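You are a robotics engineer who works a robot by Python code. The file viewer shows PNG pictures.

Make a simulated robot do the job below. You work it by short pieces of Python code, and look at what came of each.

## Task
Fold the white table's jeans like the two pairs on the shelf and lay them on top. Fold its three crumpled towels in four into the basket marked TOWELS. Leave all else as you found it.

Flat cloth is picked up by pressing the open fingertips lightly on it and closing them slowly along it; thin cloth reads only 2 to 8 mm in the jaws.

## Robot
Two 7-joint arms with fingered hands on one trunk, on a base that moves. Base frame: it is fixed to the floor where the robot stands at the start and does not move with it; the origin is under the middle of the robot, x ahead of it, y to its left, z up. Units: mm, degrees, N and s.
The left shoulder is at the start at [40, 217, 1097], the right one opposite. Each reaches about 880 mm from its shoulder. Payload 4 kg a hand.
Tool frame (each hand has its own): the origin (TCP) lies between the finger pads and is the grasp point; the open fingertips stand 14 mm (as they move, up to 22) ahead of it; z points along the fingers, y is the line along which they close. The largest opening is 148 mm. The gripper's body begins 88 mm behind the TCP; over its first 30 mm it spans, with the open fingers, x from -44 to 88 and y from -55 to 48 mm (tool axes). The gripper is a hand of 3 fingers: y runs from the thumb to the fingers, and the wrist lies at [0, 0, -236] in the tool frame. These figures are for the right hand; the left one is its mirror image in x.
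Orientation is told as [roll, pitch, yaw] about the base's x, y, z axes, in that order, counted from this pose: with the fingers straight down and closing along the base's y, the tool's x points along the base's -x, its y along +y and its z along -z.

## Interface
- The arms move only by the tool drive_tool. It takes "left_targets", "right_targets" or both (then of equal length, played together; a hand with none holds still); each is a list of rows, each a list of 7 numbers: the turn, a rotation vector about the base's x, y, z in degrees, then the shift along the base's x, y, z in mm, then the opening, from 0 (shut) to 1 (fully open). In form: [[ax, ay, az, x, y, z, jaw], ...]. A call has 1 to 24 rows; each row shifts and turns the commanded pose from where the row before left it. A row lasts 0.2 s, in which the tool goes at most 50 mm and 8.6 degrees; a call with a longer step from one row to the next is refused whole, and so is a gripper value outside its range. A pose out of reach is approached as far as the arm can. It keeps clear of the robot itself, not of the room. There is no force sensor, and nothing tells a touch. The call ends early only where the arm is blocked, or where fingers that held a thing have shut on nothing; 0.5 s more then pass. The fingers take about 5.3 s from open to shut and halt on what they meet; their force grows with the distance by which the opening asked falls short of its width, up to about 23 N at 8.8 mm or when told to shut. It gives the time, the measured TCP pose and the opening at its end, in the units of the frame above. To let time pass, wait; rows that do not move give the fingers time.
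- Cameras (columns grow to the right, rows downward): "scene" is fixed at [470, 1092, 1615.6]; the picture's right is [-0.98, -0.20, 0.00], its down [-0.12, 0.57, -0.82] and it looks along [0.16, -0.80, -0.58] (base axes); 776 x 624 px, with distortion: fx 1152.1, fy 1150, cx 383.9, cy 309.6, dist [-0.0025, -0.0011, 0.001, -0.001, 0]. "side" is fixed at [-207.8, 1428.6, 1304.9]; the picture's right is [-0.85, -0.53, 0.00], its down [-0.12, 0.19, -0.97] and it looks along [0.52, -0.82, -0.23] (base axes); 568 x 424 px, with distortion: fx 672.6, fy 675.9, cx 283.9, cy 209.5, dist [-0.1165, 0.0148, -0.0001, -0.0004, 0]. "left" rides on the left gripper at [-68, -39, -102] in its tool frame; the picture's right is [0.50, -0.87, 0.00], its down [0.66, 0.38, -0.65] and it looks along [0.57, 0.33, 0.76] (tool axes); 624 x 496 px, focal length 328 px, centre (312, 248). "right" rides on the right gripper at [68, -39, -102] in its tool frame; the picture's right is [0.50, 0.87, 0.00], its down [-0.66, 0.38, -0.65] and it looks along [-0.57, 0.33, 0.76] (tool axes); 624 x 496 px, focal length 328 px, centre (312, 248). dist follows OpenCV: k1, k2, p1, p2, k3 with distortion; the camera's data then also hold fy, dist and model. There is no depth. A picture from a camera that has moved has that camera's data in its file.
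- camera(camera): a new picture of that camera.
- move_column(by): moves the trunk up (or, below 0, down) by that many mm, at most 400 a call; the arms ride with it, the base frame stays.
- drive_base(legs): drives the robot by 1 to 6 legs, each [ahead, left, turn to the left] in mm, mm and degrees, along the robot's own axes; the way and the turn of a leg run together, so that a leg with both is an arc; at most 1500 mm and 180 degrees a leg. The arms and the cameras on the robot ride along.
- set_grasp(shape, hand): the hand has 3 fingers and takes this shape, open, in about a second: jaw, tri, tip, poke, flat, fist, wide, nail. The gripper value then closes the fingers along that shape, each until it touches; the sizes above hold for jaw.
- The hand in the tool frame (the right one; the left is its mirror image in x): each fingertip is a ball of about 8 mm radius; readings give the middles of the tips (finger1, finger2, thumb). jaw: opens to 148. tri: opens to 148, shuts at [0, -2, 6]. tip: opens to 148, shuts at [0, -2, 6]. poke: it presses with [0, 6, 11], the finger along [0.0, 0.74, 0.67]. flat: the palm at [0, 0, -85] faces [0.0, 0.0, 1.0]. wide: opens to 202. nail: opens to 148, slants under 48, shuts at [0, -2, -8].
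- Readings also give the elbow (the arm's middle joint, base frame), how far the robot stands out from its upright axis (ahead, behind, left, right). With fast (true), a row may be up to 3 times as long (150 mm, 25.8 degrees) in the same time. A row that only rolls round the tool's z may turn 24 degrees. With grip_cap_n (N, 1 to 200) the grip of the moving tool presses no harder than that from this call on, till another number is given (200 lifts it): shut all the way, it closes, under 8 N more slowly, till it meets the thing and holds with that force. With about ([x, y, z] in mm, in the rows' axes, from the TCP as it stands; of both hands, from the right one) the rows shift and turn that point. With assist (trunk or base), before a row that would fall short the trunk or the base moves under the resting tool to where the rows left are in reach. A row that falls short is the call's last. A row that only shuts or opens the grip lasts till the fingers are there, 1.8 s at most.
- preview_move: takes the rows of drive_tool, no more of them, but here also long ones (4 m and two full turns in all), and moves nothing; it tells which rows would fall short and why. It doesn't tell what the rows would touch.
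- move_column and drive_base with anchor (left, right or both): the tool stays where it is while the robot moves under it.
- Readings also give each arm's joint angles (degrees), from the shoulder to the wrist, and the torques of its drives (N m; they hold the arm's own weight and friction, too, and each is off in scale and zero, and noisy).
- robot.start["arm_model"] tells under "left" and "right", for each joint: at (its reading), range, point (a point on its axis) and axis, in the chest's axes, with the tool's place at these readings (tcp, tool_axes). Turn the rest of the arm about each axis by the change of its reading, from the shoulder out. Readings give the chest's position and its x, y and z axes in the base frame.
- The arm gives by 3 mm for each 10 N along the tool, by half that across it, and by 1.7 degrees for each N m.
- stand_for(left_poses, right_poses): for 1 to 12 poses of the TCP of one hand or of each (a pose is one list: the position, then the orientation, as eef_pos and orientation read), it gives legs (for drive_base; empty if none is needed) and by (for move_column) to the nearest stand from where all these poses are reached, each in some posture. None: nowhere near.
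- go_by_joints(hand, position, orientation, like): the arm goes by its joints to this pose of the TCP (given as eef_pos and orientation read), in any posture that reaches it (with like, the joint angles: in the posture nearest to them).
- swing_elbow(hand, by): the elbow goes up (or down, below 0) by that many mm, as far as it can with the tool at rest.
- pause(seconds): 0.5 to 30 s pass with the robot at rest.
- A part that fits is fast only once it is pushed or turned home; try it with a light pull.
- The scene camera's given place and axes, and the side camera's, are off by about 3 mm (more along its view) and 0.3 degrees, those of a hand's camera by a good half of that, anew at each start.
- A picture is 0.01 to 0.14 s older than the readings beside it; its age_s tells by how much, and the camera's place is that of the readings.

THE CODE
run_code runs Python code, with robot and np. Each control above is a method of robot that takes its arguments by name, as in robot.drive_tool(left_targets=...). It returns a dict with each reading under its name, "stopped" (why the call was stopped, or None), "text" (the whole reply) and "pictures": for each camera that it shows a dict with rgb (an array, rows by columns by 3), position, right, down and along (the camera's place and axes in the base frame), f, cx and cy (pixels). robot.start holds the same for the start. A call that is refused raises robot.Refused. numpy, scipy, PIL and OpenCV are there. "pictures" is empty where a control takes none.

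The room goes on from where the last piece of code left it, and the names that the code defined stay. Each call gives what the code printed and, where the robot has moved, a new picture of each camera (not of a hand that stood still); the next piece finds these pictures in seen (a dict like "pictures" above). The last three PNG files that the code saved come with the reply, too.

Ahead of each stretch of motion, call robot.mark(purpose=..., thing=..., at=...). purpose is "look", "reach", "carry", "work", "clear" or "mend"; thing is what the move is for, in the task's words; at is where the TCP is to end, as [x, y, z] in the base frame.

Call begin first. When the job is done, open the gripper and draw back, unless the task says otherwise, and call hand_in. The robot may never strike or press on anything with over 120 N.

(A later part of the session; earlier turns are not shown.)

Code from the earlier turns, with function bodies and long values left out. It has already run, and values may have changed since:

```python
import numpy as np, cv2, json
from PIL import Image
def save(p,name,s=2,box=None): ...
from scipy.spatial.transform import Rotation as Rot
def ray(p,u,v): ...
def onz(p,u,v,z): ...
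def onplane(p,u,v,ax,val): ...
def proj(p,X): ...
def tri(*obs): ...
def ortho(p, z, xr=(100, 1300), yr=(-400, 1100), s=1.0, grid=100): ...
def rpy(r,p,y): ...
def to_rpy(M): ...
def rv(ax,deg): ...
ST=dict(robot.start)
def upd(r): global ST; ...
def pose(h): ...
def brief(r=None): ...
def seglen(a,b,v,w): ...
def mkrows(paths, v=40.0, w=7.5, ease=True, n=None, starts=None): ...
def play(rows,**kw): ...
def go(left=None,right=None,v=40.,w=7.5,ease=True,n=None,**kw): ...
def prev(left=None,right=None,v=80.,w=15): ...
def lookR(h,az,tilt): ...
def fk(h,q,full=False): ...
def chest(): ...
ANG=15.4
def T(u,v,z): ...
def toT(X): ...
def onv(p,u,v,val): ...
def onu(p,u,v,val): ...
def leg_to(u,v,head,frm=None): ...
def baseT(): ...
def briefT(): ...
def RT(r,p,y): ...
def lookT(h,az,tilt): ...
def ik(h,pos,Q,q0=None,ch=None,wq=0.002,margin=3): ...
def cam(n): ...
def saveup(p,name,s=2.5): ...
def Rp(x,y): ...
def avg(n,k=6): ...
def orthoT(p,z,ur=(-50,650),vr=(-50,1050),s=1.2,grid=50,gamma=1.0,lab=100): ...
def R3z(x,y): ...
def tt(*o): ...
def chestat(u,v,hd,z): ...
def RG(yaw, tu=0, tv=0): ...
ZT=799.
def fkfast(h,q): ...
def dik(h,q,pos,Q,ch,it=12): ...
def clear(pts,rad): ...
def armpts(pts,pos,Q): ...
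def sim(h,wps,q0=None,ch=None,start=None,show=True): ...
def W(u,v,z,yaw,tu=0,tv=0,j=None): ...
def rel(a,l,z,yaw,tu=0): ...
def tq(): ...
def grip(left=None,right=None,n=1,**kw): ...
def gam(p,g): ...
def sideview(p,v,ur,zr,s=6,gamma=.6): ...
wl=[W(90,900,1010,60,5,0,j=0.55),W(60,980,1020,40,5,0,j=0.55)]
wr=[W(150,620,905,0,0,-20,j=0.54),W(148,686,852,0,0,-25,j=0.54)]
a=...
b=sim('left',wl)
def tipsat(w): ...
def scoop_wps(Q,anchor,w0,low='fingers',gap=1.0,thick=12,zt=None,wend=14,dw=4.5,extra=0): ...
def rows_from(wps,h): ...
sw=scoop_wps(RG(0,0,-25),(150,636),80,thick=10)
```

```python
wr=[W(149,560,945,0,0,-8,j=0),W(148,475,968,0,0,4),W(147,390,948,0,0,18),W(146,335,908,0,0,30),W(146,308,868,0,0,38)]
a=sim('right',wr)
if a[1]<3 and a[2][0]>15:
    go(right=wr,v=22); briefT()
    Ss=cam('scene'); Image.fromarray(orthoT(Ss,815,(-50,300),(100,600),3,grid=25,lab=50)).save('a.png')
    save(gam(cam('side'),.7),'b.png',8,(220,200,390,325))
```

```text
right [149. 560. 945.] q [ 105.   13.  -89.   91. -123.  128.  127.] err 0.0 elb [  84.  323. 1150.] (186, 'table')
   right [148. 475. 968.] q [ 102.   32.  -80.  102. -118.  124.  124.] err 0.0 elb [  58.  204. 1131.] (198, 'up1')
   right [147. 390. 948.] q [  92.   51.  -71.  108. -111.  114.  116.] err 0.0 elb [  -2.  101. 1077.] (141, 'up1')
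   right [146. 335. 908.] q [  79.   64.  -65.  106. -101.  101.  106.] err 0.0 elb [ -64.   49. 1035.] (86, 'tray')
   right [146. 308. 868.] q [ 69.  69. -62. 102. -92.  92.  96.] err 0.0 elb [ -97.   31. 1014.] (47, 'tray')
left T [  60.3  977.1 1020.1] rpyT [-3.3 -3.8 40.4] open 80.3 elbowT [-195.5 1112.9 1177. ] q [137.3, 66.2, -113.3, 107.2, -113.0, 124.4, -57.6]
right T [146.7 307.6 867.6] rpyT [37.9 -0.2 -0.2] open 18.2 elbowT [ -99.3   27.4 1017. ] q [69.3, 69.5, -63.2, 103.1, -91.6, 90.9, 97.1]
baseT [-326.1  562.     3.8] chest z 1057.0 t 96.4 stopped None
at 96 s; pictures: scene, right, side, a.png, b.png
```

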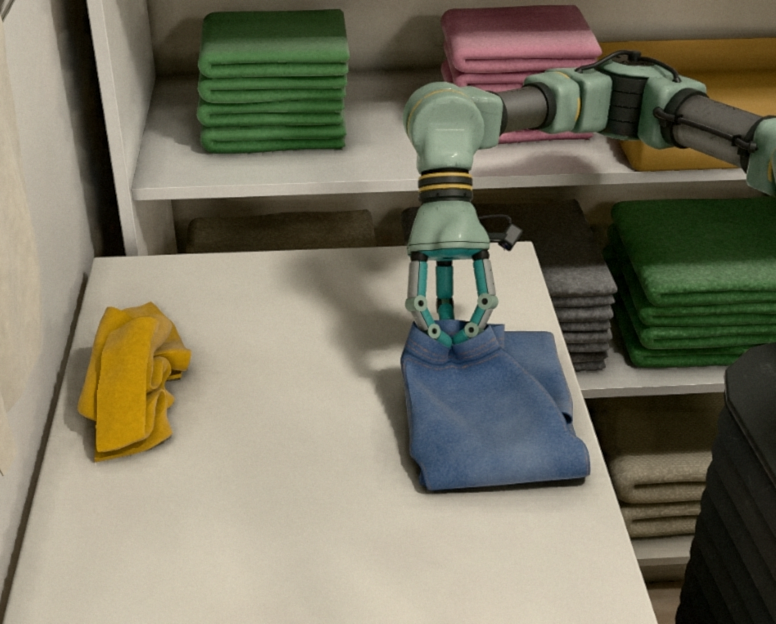

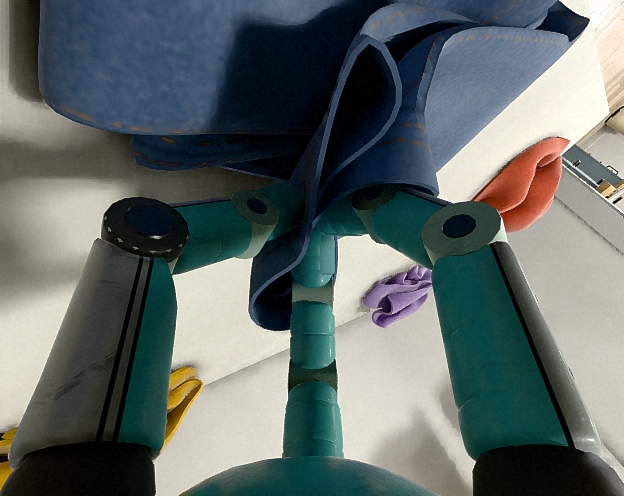

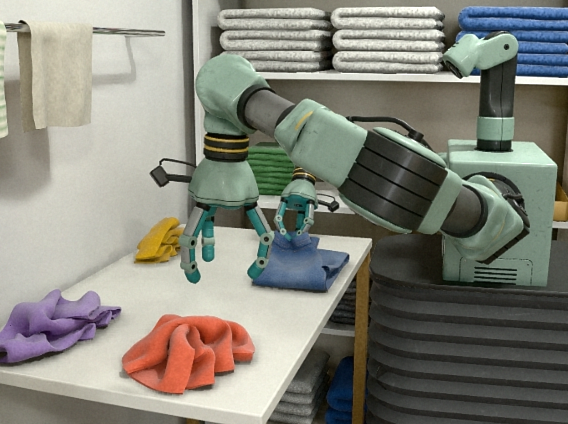

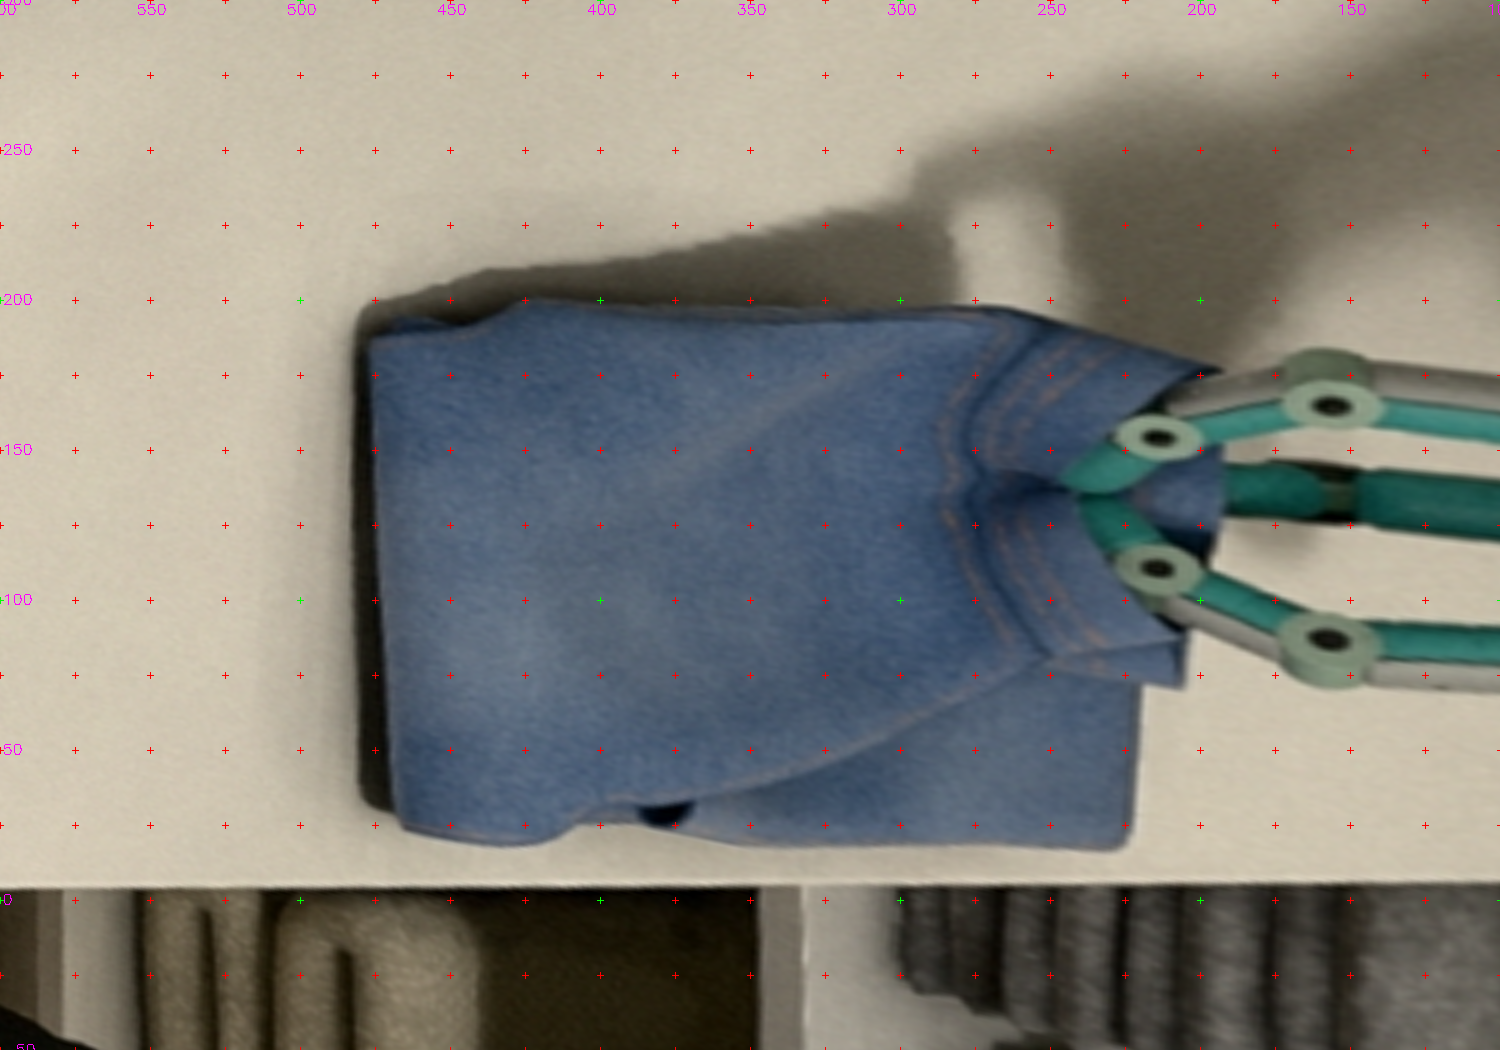

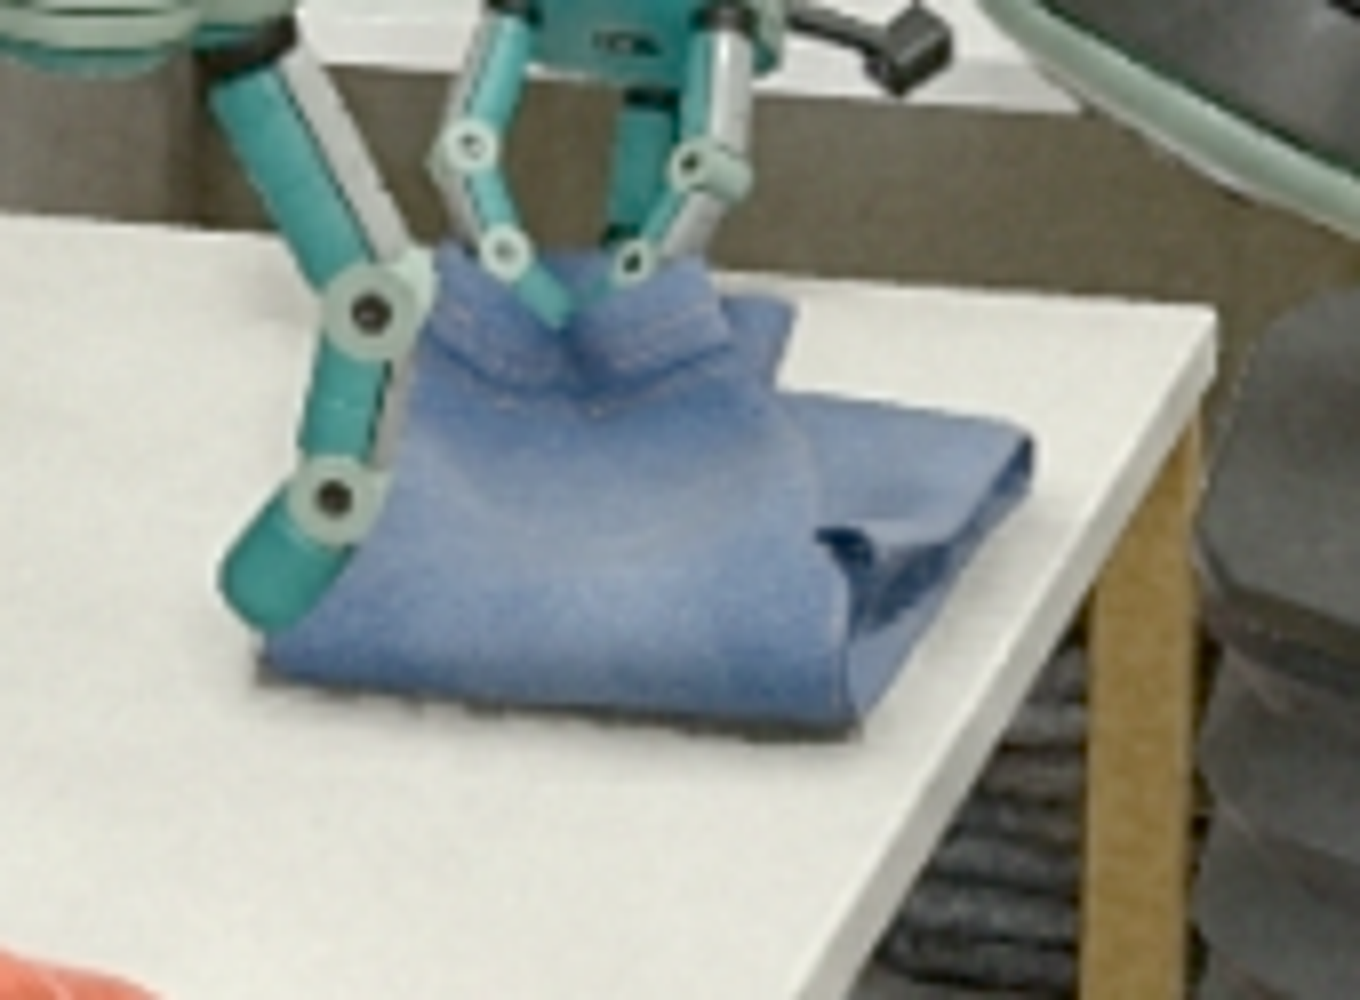

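```python
go(right=[W(147,295,850,0,0,42,j=0),W(147,290,840,0,0,43)],v=10); briefT(); tq()
for tilt in (58,64):
    wl=[W(90,800,960,15,0,-25,j=0.54),W(105,600,890,0,0,-tilt+10),W(105,490,836,0,0,-tilt),W(105,420,832,0,0,-tilt)]
    sim('left',wl); prev(left=wl)
def toolpt(h,u,v,ax,val):
    pos=np.array([68,-39,-102.]);r_=np.array([.5,.866,0]);d_=np.array([-.657,.379,-.651]);a_=np.array([-.567,.327,.757])
    d=a_+(u-312)/328*r_+(v-248)/328*d_; return pos+d*(val-pos[ax])/d[ax]
print('w53',toolpt('right',78,215,0,11),toolpt('right',199,179,0,10))
print('w79',toolpt('right',42,207,0,11),toolpt('right',163,164,0,10))
print('w18',toolpt('right',146,218,0,11),toolpt('right',256,206,0,10))
print('w148',toolpt('right',35,207,0,11),toolpt('right',60,119,0,10))
```

```text
left T [  60.3  977.2 1020.1] rpyT [-3.3 -3.8 40.4] open 80.3 elbowT [-195.5 1112.9 1177. ] q [137.3, 66.2, -113.3, 107.2, -113.0, 124.4, -57.6]
right T [146.2 290.7 840.1] rpyT [43.   0.1  0. ] open 17.9 elbowT [-114.2   22.1 1006. ] q [62.9, 71.4, -62.6, 98.6, -84.7, 86.6, 88.6]
baseT [-326.1  562.     3.8] chest z 1057.0 t 97.7 stopped None
tq [8.96, -8.23, 5.73, -2.65, -0.05, -0.14, 0.0] [10.2, 8.61, 5.37, 0.2, 0.62, 0.27, -0.12]
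   left [ 90. 800. 960.] q [112.  58. -98. 110. -86.  92. -55.] err 0.0 elb [-115. 1086. 1138.] (225, 'table')
   left [105. 600. 890.] q [ 89.  42. -90. 114. -83.  53. -45.] err 0.0 elb [ -25. 1022. 1052.] (126, 'table')
   left [105. 490. 836.] q [ 77.  29. -91. 109. -91.  36. -35.] err 0.0 elb [ 14. 953. 984.] (56, 'table')
   left [105. 420. 832.] q [ 78.  18. -93. 104. -98.  33. -24.] err 0.0 elb [ 41. 891. 983.] (52, 'table')
every row is in reach
left fingertips at the last pose, as now bent (base frame): [[568.0, 220.0, 808.0], [487.0, 198.0, 808.0], [537.0, 172.0, 869.0]]
   left [ 90. 800. 960.] q [112.  58. -98. 110. -86.  92. -55.] err 0.0 elb [-115. 1086. 1138.] (225, 'table')
   left [105. 600. 890.] q [ 85.  44. -88. 114. -78.  49. -50.] err 0.0 elb [ -35. 1032. 1033.] (117, 'table')
   left [105. 490. 836.] q [ 73.  31. -89. 109. -83.  32. -43.] err 0.0 elb [  4. 961. 962.] (45, 'table')
   left [105. 420. 832.] q [ 75.  20. -93. 104. -91.  27. -30.] err 0.0 elb [ 34. 900. 966.] (41, 'table')
every row is in reach
left fingertips at the last pose, as now bent (base frame): [[568.0, 218.0, 807.0], [487.0, 196.0, 807.0], [536.0, 176.0, 872.0]]
w53 [ 11.  -60.9 -47.3] [ 10.  -43.9 -15.7]
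w79 [ 11.  -66.5 -48.7] [ 10.  -54.1 -16.4]
w18 [ 11.  -49.9 -40.8] [ 10.  -25.7 -16.2]
w148 [ 11.  -67.4 -49.3] [ 10.  -79.8 -17.2]
at 98 s; pictures: scene, right, side
```

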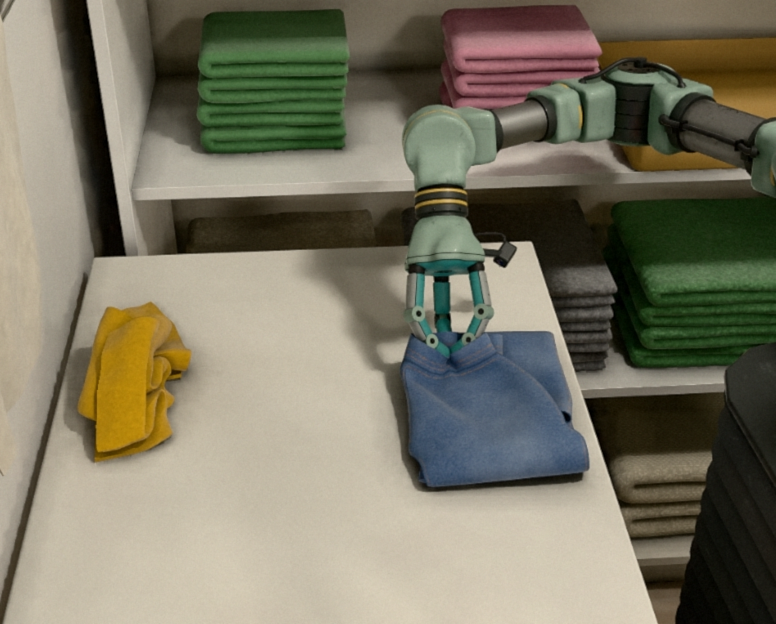

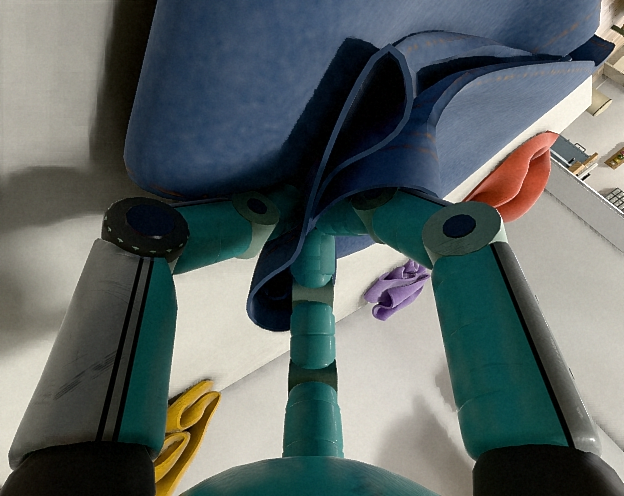

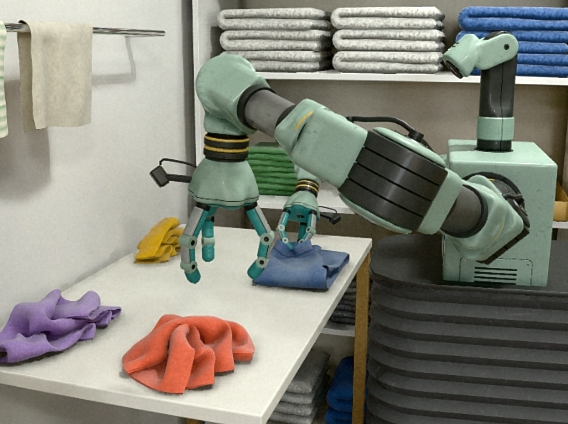

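```python
wl=[W(90,800,970,15,0,-25,j=0.54),W(105,600,895,0,0,-55),W(105,505,842,0,0,-66),W(105,486,833.5,0,0,-66)]
a=sim('left',wl+[W(105,400,833,0,0,-66)])
if a[1]<3 and a[2][0]>15:
    robot.mark(purpose='reach',thing='folded jeans, at the front fold',at=list(T(105,405,833)))
    go(left=wl); briefT(); tq()
    save(gam(cam('side'),.7),'b.png',8,(200,200,370,325))
```

```text
left [ 90. 800. 970.] q [113.  57. -98. 109. -86.  93. -56.] err 0.0 elb [-115. 1085. 1143.] (235, 'table')
   left [105. 600. 895.] q [ 84.  45. -88. 114. -77.  49. -51.] err 0.0 elb [ -37. 1034. 1032.] (120, 'table')
   left [105. 505. 842.] q [ 71.  33. -87. 109. -79.  32. -49.] err 0.0 elb [ -7. 976. 957.] (47, 'table')
   left [105. 486. 834.] q [ 71.  30. -89. 108. -81.  30. -46.] err 0.0 elb [  1. 960. 953.] (38, 'table')
   left [105. 400. 833.] q [ 75.  17. -94. 102. -91.  24. -30.] err 0.0 elb [ 38. 885. 962.] (38, 'table')
left T [104.9 486.8 832.6] rpyT [-66.   -0.2  -0.3] open 80.0 elbowT [  1.8 963.1 952. ] q [71.3, 30.7, -88.6, 109.2, -82.4, 30.3, -44.9]
right T [146.3 289.7 839.6] rpyT [43.   0.1 -0.1] open 17.9 elbowT [-114.5   21.2 1005. ] q [63.1, 71.5, -62.5, 98.8, -84.7, 86.7, 88.7]
baseT [-326.1  562.     3.8] chest z 1055.6 t 102.0 stopped None
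tq [14.32, 2.07, 6.32, 1.91, 0.2, -0.37, -0.1] [10.56, 7.88, 5.19, 0.23, 0.51, 0.31, -0.06]
at 102 s; pictures: scene, left, side, b.png
```

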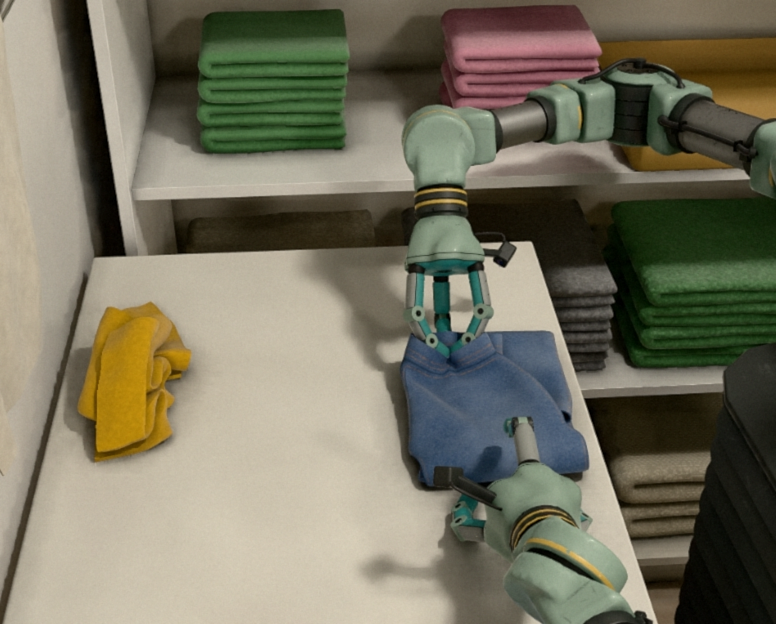

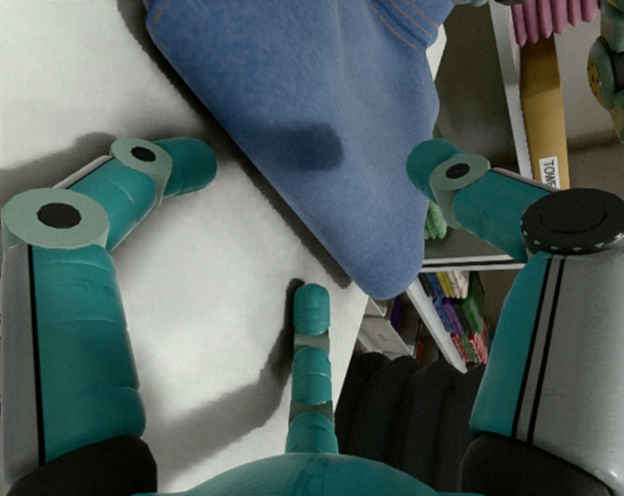

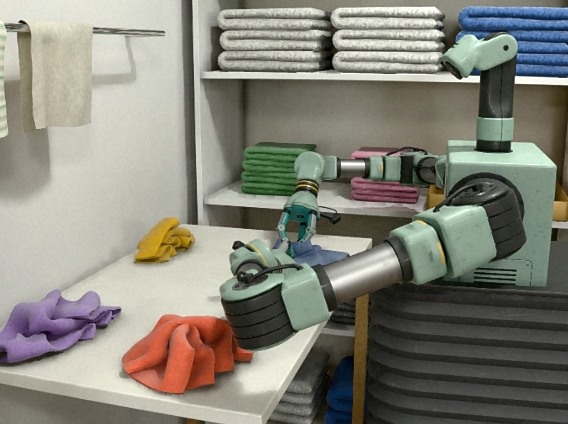

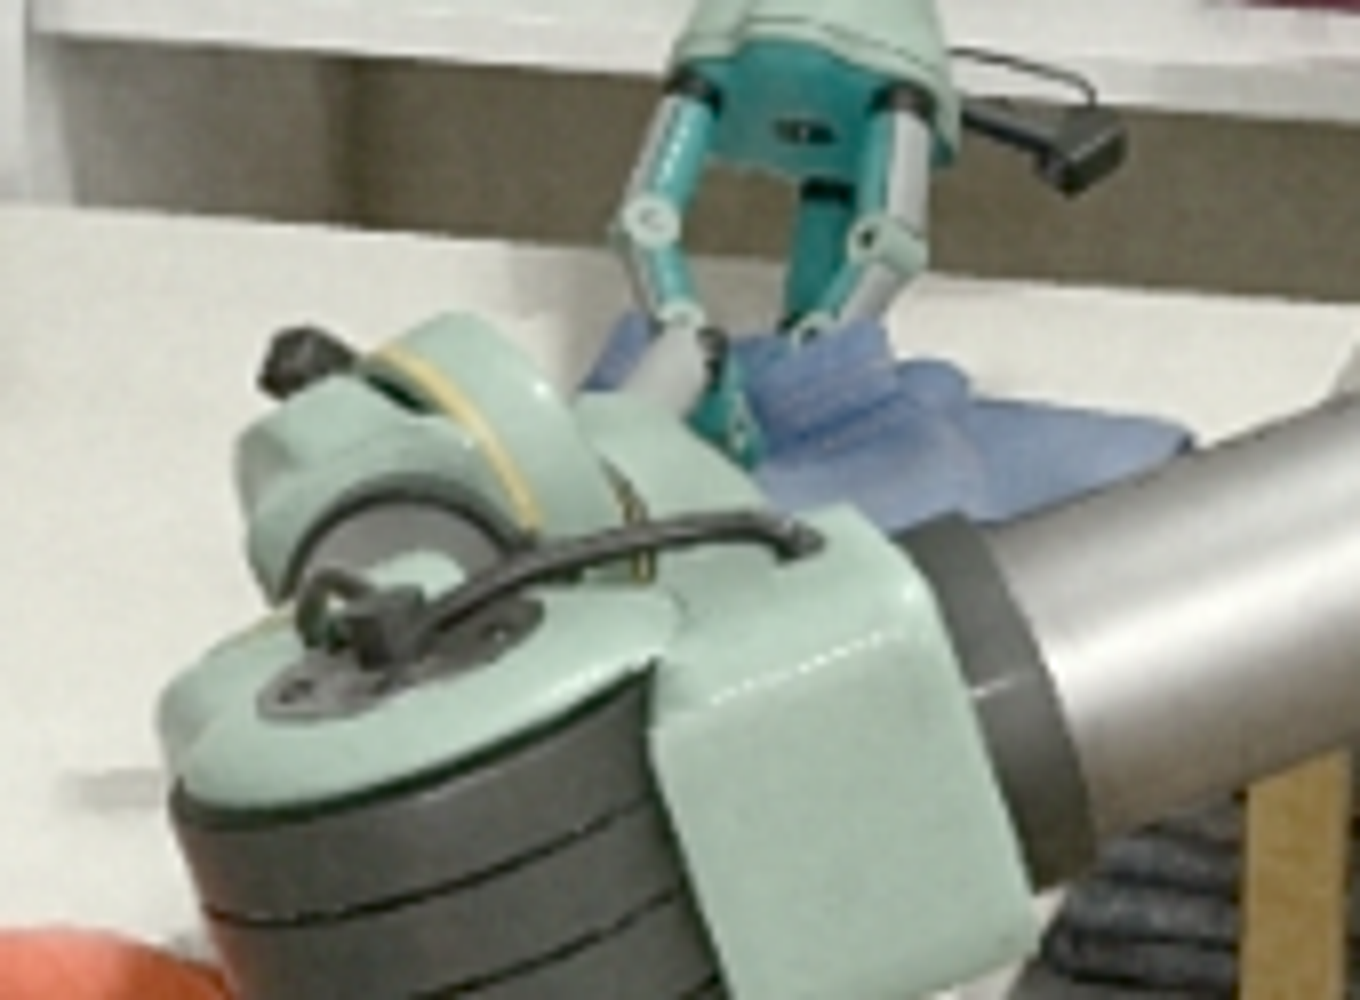

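```python
go(left=[W(105,436,832.5,0,0,-66)],v=15); briefT(); tq()
Ss=cam('scene'); Image.fromarray(orthoT(Ss,820,(-50,300),(100,600),3,grid=25,lab=50)).save('a.png')
```

```text
left T [105.9 437.4 832.9] rpyT [-65.9  -0.1   0.2] open 80.0 elbowT [ 26.5 921.  964. ] q [74.7, 23.2, -93.3, 106.4, -88.5, 24.5, -32.8]
right T [146.3 289.4 839.8] rpyT [42.9  0.1 -0.1] open 17.9 elbowT [-114.5   21.2 1005. ] q [63.1, 71.5, -62.5, 98.8, -84.8, 86.8, 88.7]
baseT [-326.1  562.     3.8] chest z 1055.9 t 103.5 stopped None
tq [14.65, -0.8, 6.3, 1.92, 0.08, -0.51, -0.02] [10.66, 7.65, 5.01, 0.59, 0.72, 0.33, -0.06]
at 104 s; pictures: scene, left, side, a.png
```

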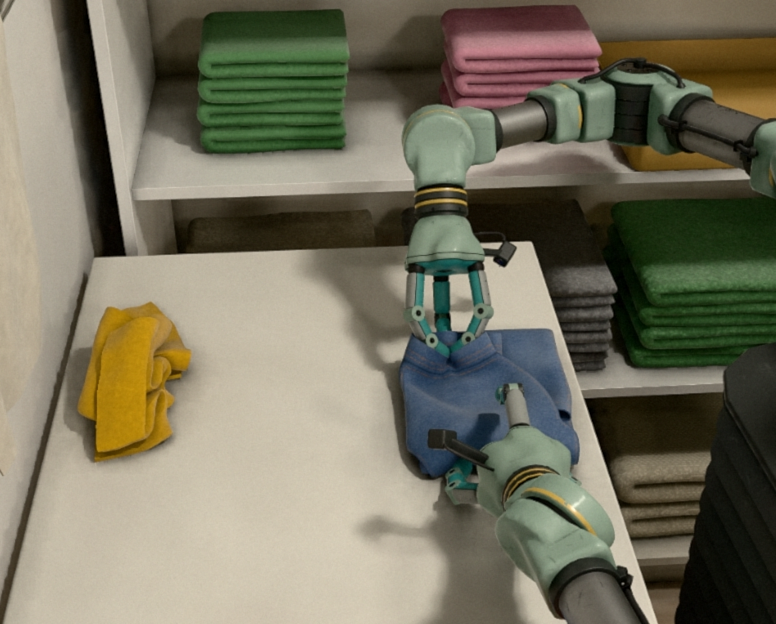

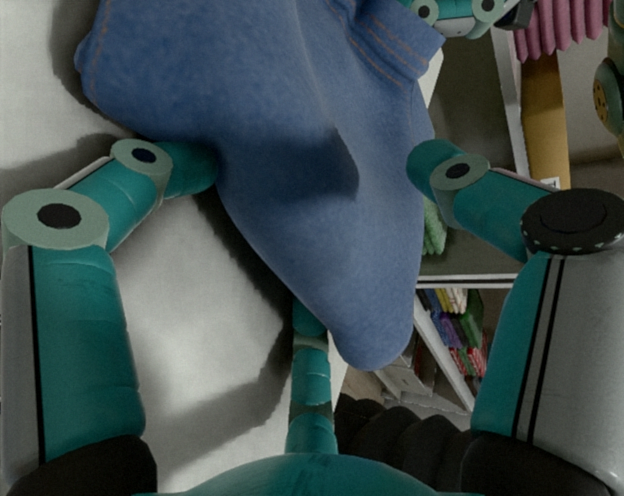

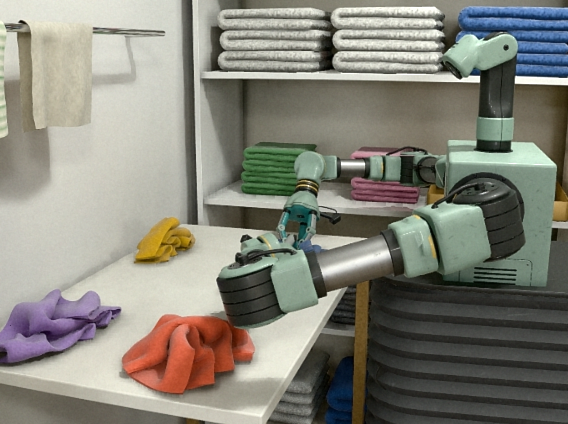

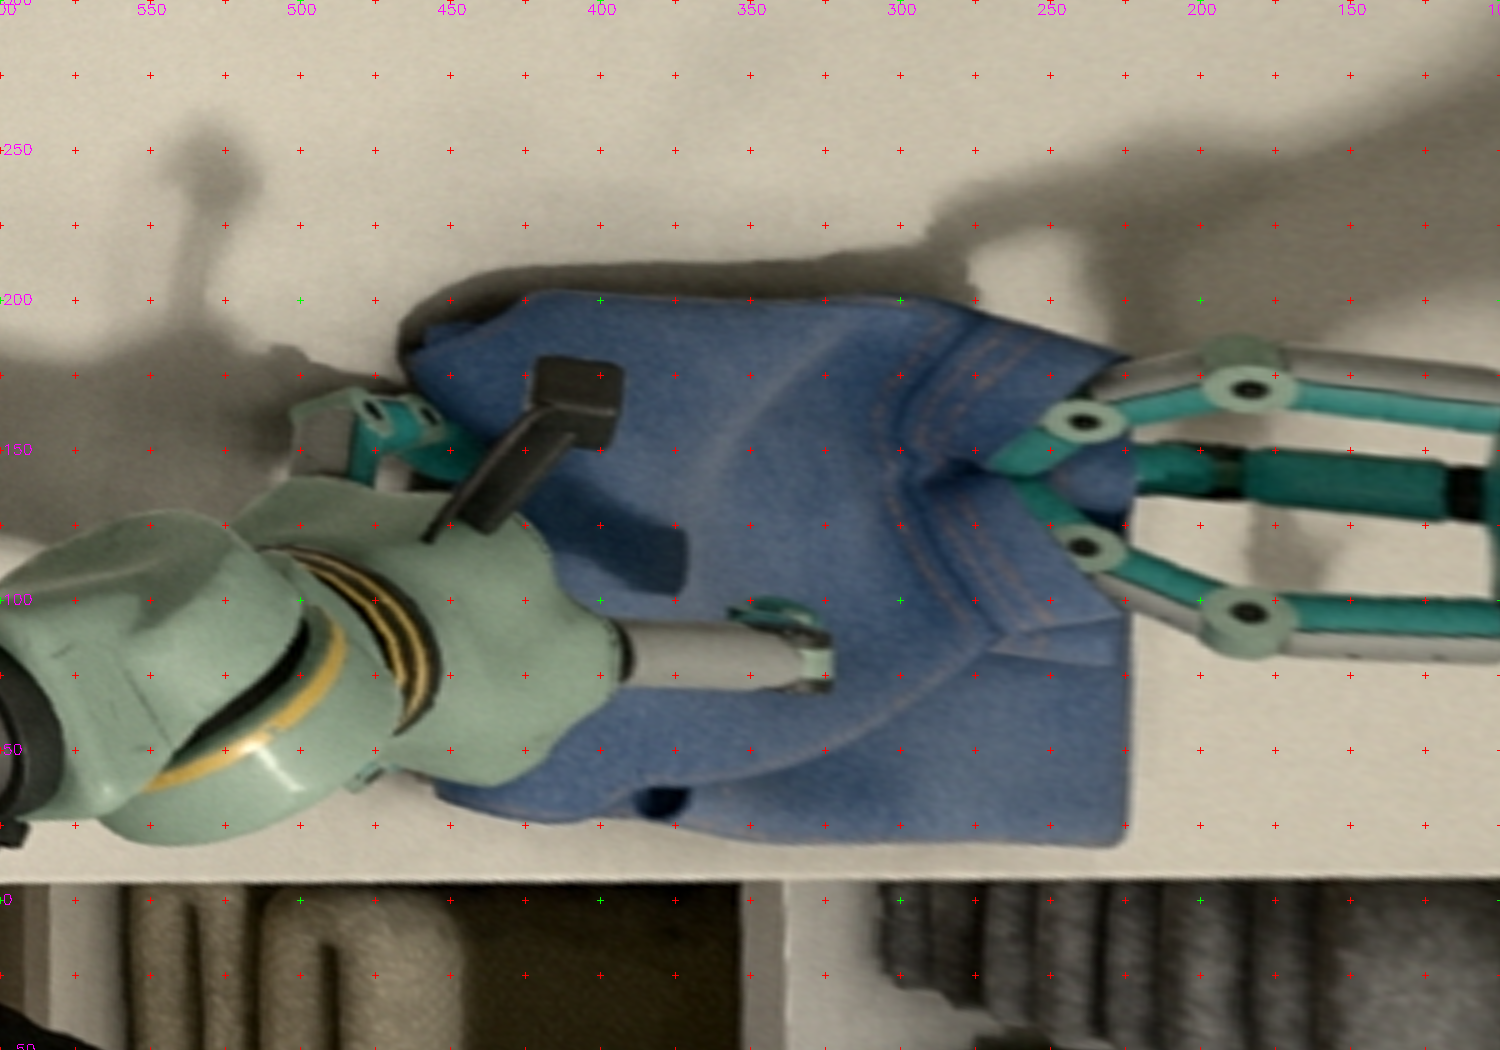

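```python
robot.mark(purpose='mend',thing='folded jeans: get the left fingers under the front fold',at=list(T(105,405,843)))
wl=[W(105,475,834,0,0,-66,j=0.7),W(105,500,839,0,0,-70,j=0.8),W(105,520,843,0,0,-72),W(105,520,843.5,0,0,-72)]
wr=[W(147,293,850,0,0,42,j=0),W(147,325,910,0,0,32),W(147,370,985,0,0,22),W(146,392,1040,0,0,18)]
a=sim('left',wl+[W(105,400,843,0,0,-72)]);b=sim('right',wr)
if a[1]<3 and a[2][0]>10 and b[1]<3 and b[2][0]>15:
    go(left=wl,right=wr,v=20); briefT(); tq()
    save(gam(cam('scene'),.7),'a.png',3,(330,150,680,560))
```

```text
left [105. 475. 834.] q [ 72.  29. -90. 108. -81.  29. -44.] err 0.0 elb [  8. 951. 957.] (39, 'table')
   left [105. 500. 839.] q [ 67.  33. -85. 108. -74.  31. -55.] err 0.1 elb [-14. 974. 935.] (36, 'table')
   left [105. 520. 843.] q [ 64.  36. -81. 109. -70.  34. -62.] err 0.0 elb [-29. 989. 926.] (36, 'table')
   left [105. 520. 844.] q [ 64.  36. -81. 109. -70.  34. -62.] err 0.0 elb [-29. 989. 926.] (37, 'table')
   left [105. 400. 843.] q [ 71.  19. -91. 102. -82.  20. -40.] err 0.0 elb [ 29. 892. 942.] (36, 'table')
   right [147. 293. 850.] q [ 65.  70. -63.  99. -87.  88.  90.] err 0.0 elb [-108.   23. 1006.] (32, 'tray')
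   right [147. 325. 910.] q [ 79.  65. -64. 105. -99. 101. 104.] err 0.0 elb [ -70.   41. 1033.] (44, 'tray')
   right [147. 370. 985.] q [  95.   54.  -68.  104. -108.  117.  111.] err 0.0 elb [ -15.   86. 1087.] (94, 'pink')
   right [ 146.  392. 1040.] q [ 104.   47.  -71.  100. -110.  125.  111.] err 0.0 elb [   5.  117. 1132.] (119, 'up1')
left T [104.2 519.2 844. ] rpyT [-72.1   0.2   0.1] open 118.1 elbowT [-28.8 991.2 925. ] q [64.3, 36.0, -80.9, 110.0, -72.3, 33.0, -59.4]
right T [ 146.1  392.3 1040.5] rpyT [18.  -0.1  0. ] open 17.9 elbowT [   3.3  117.3 1133. ] q [104.5, 47.6, -70.6, 100.5, -109.5, 125.7, 110.9]
baseT [-326.1  562.     3.8] chest z 1055.9 t 106.9 stopped None
tq [13.66, 3.01, 5.69, 2.09, 0.08, -0.23, -0.01] [14.47, -0.02, 4.74, -1.63, 0.38, 0.16, -0.06]
at 107 s; pictures: scene, right, left, side, a.png
```

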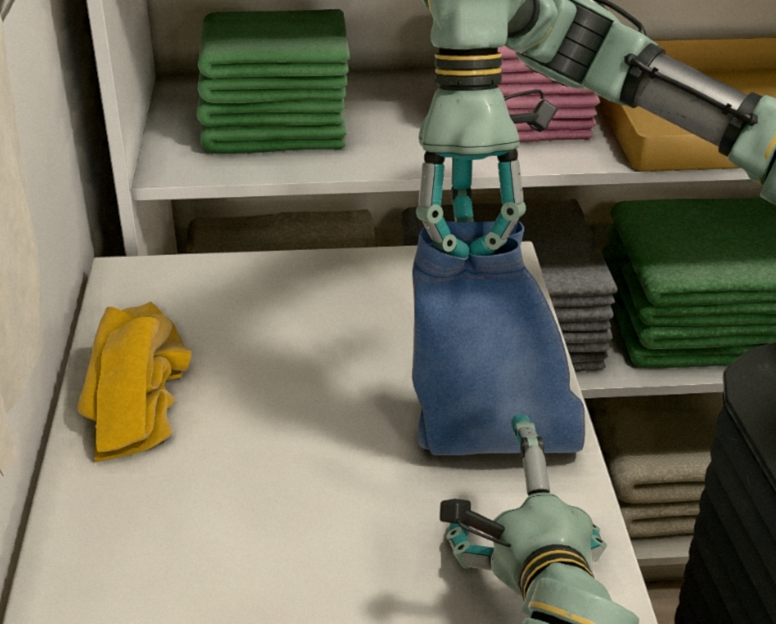

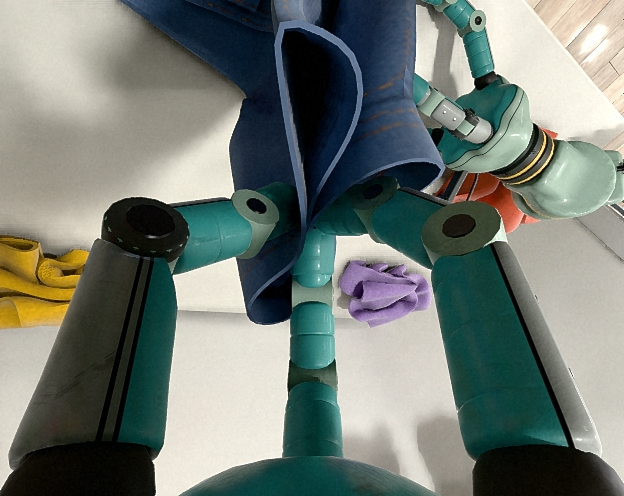

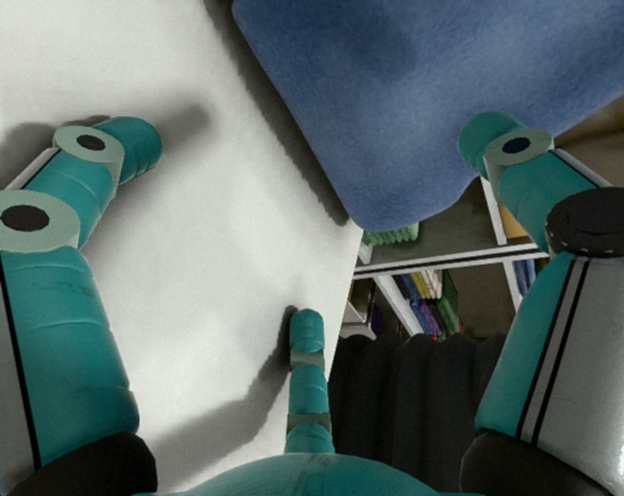

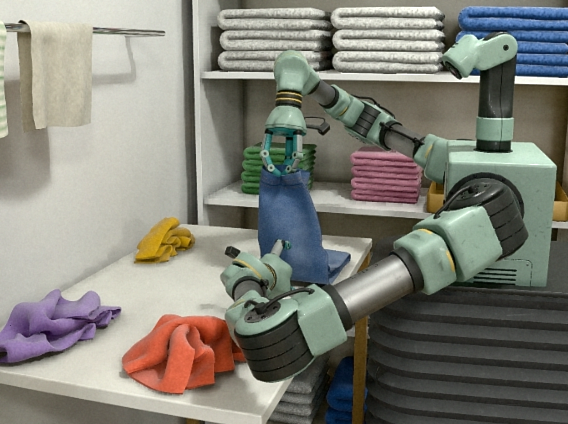

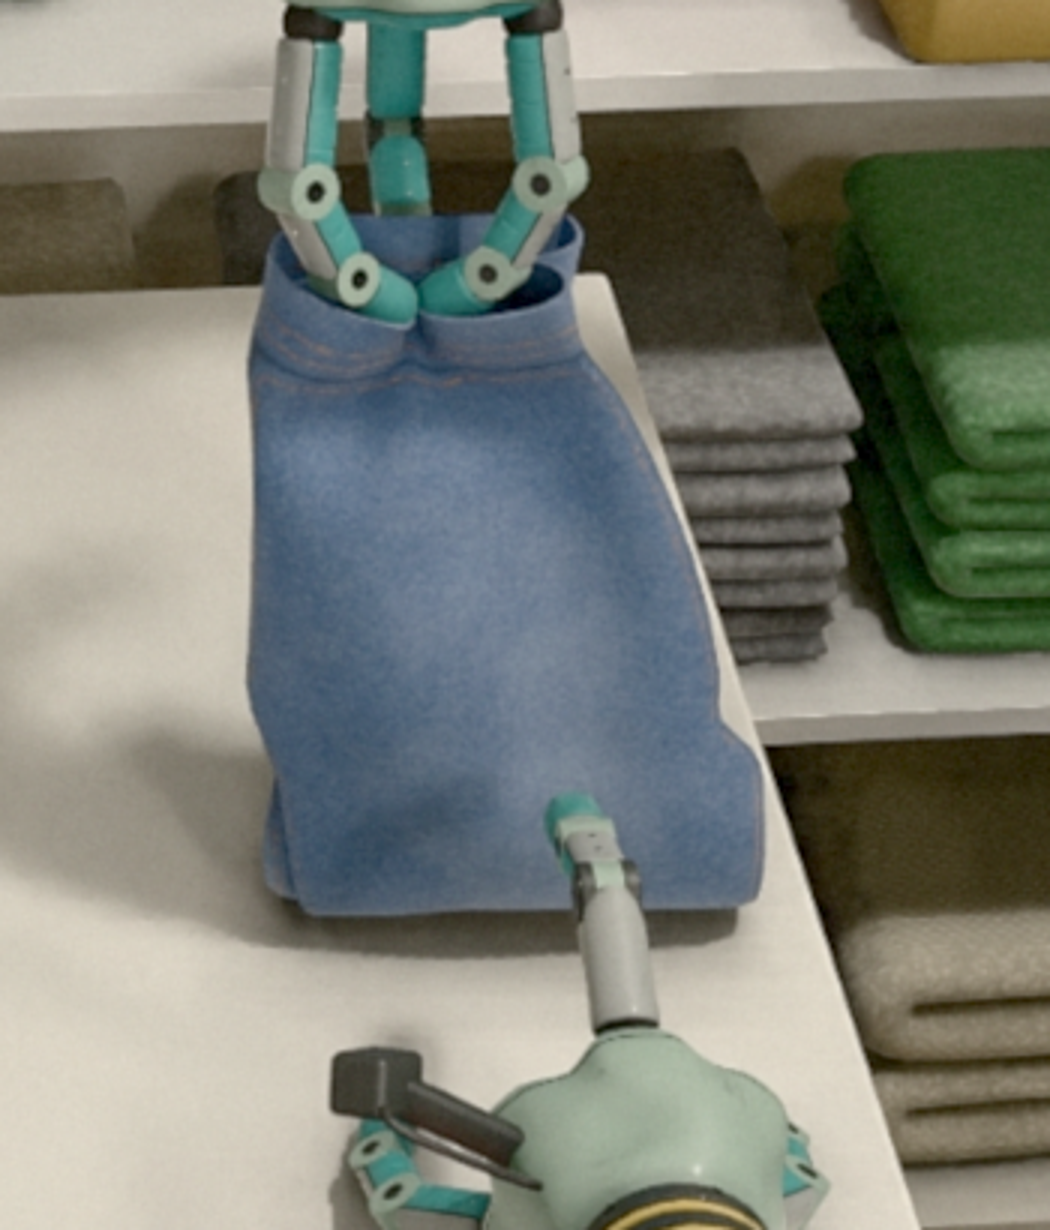

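```python
Ll=cam('left');Ss=cam('scene')
for z in (802,808,815):
    print(z,[toT(onz(Ll,u,v,z)).round() for u,v in [(235,25),(280,100),(320,175),(350,218)]],[toT(onz(Ss,u,v,z)).round() for u,v in [(435,455),(490,453),(575,452)]])
print('shadow',[toT(onz(Ll,u,v,799)).round() for u,v in [(205,15),(255,110),(300,185),(340,222)]],[toT(onz(Ss,u,v,799)).round() for u,v in [(435,464),(490,466),(575,462)]])
save(gam(Ll,.6),'a.png',3,(150,0,500,300))
```

```text
802 [array([172., 420., 802.]), array([128., 421., 802.]), array([ 75., 427., 802.]), array([ 29., 422., 802.])] [array([173., 413., 802.]), array([116., 414., 802.]), array([ 27., 418., 802.])]
808 [array([172., 430., 808.]), array([131., 431., 808.]), array([ 80., 436., 808.]), array([ 37., 432., 808.])] [array([174., 419., 808.]), array([117., 420., 808.]), array([ 29., 424., 808.])]
815 [array([172., 442., 815.]), array([134., 442., 815.]), array([ 86., 448., 815.]), array([ 46., 444., 815.])] [array([175., 427., 815.]), array([118., 428., 815.]), array([ 31., 432., 815.])]
shadow [array([183., 435., 799.]), array([136., 444., 799.]), array([ 85., 449., 799.]), array([ 35., 433., 799.])] [array([174., 423., 799.]), array([118., 430., 799.]), array([ 29., 430., 799.])]
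at 107 s; pictures: a.png
```

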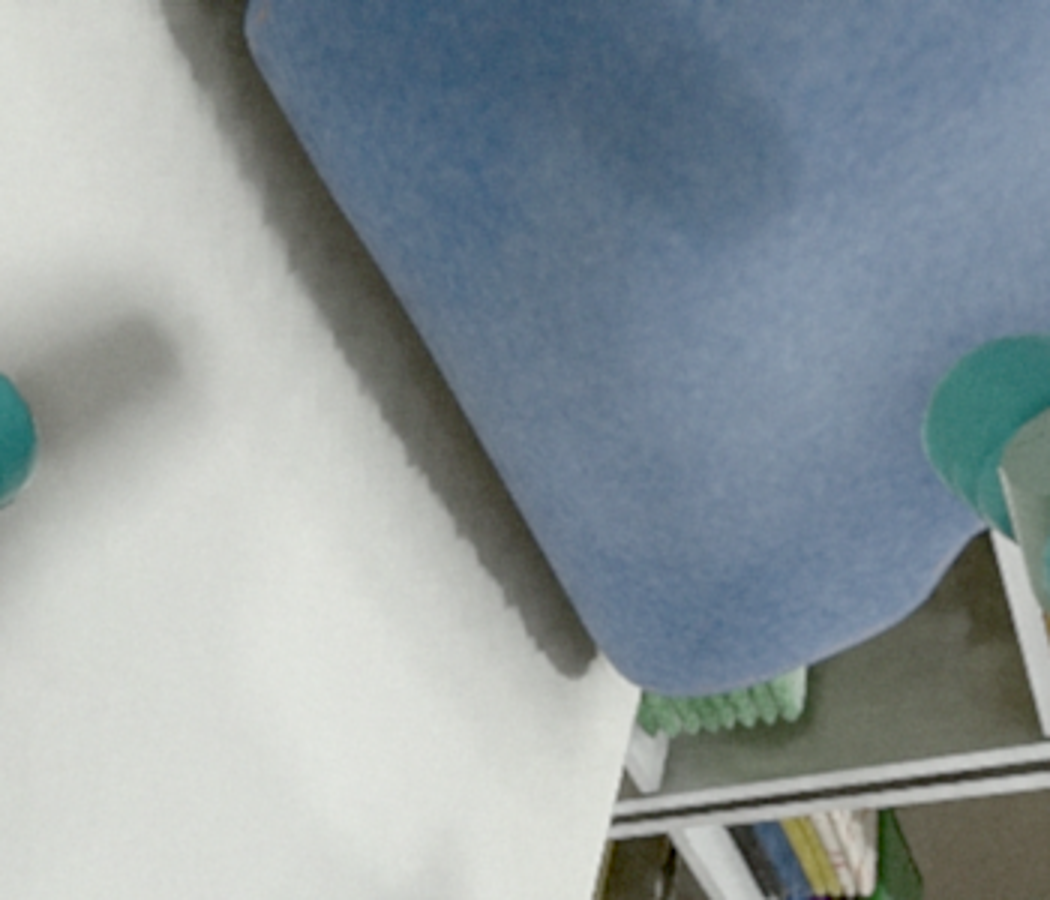

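```python
wl=[W(105,470,843,0,0,-72),W(105,398,843,0,0,-72)]
wr=[W(146,378,1084,0,0,16,j=0),W(146,374,1084,0,0,16)]
a=sim('left',wl);b=sim('right',wr)
if a[1]<3 and a[2][0]>10 and b[1]<3 and b[2][0]>15:
    go(left=wl,right=wr,v=18); briefT(); tq()
    save(gam(cam('scene'),.7),'a.png',3,(330,100,680,510))
```

```text
left [105. 470. 843.] q [ 67.  29. -85. 107. -76.  28. -52.] err 0.0 elb [ -3. 952. 927.] (36, 'table')
   left [105. 398. 843.] q [ 70.  19. -90. 102. -83.  21. -39.] err 0.0 elb [ 29. 890. 938.] (36, 'table')
   right [ 146.  378. 1084.] q [ 112.   46.  -75.   94. -111.  133.  103.] err 0.0 elb [  -2.  124. 1168.] (110, 'up1')
   right [ 146.  374. 1084.] q [ 112.   46.  -75.   93. -111.  133.  103.] err 0.0 elb [  -4.  122. 1167.] (108, 'up1')
left T [105.8 398.3 842.2] rpyT [-72.1   0.1  -0. ] open 118.4 elbowT [ 31.2 892.8 943. ] q [71.5, 18.6, -91.6, 102.9, -84.1, 19.6, -36.4]
right T [ 146.   373.7 1083.7] rpyT [16.1  0.3 -0.1] open 17.9 elbowT [  -6.1  121.  1169. ] q [112.7, 46.8, -75.1, 94.2, -110.3, 133.1, 103.1]
baseT [-326.1  562.     3.8] chest z 1056.0 t 109.2 stopped None
tq [14.87, -0.36, 6.42, 1.23, 0.19, -0.35, -0.03] [14.88, -2.37, 4.35, -1.95, 0.29, 0.25, -0.06]
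at 109 s; pictures: scene, right, left, side, a.png
```

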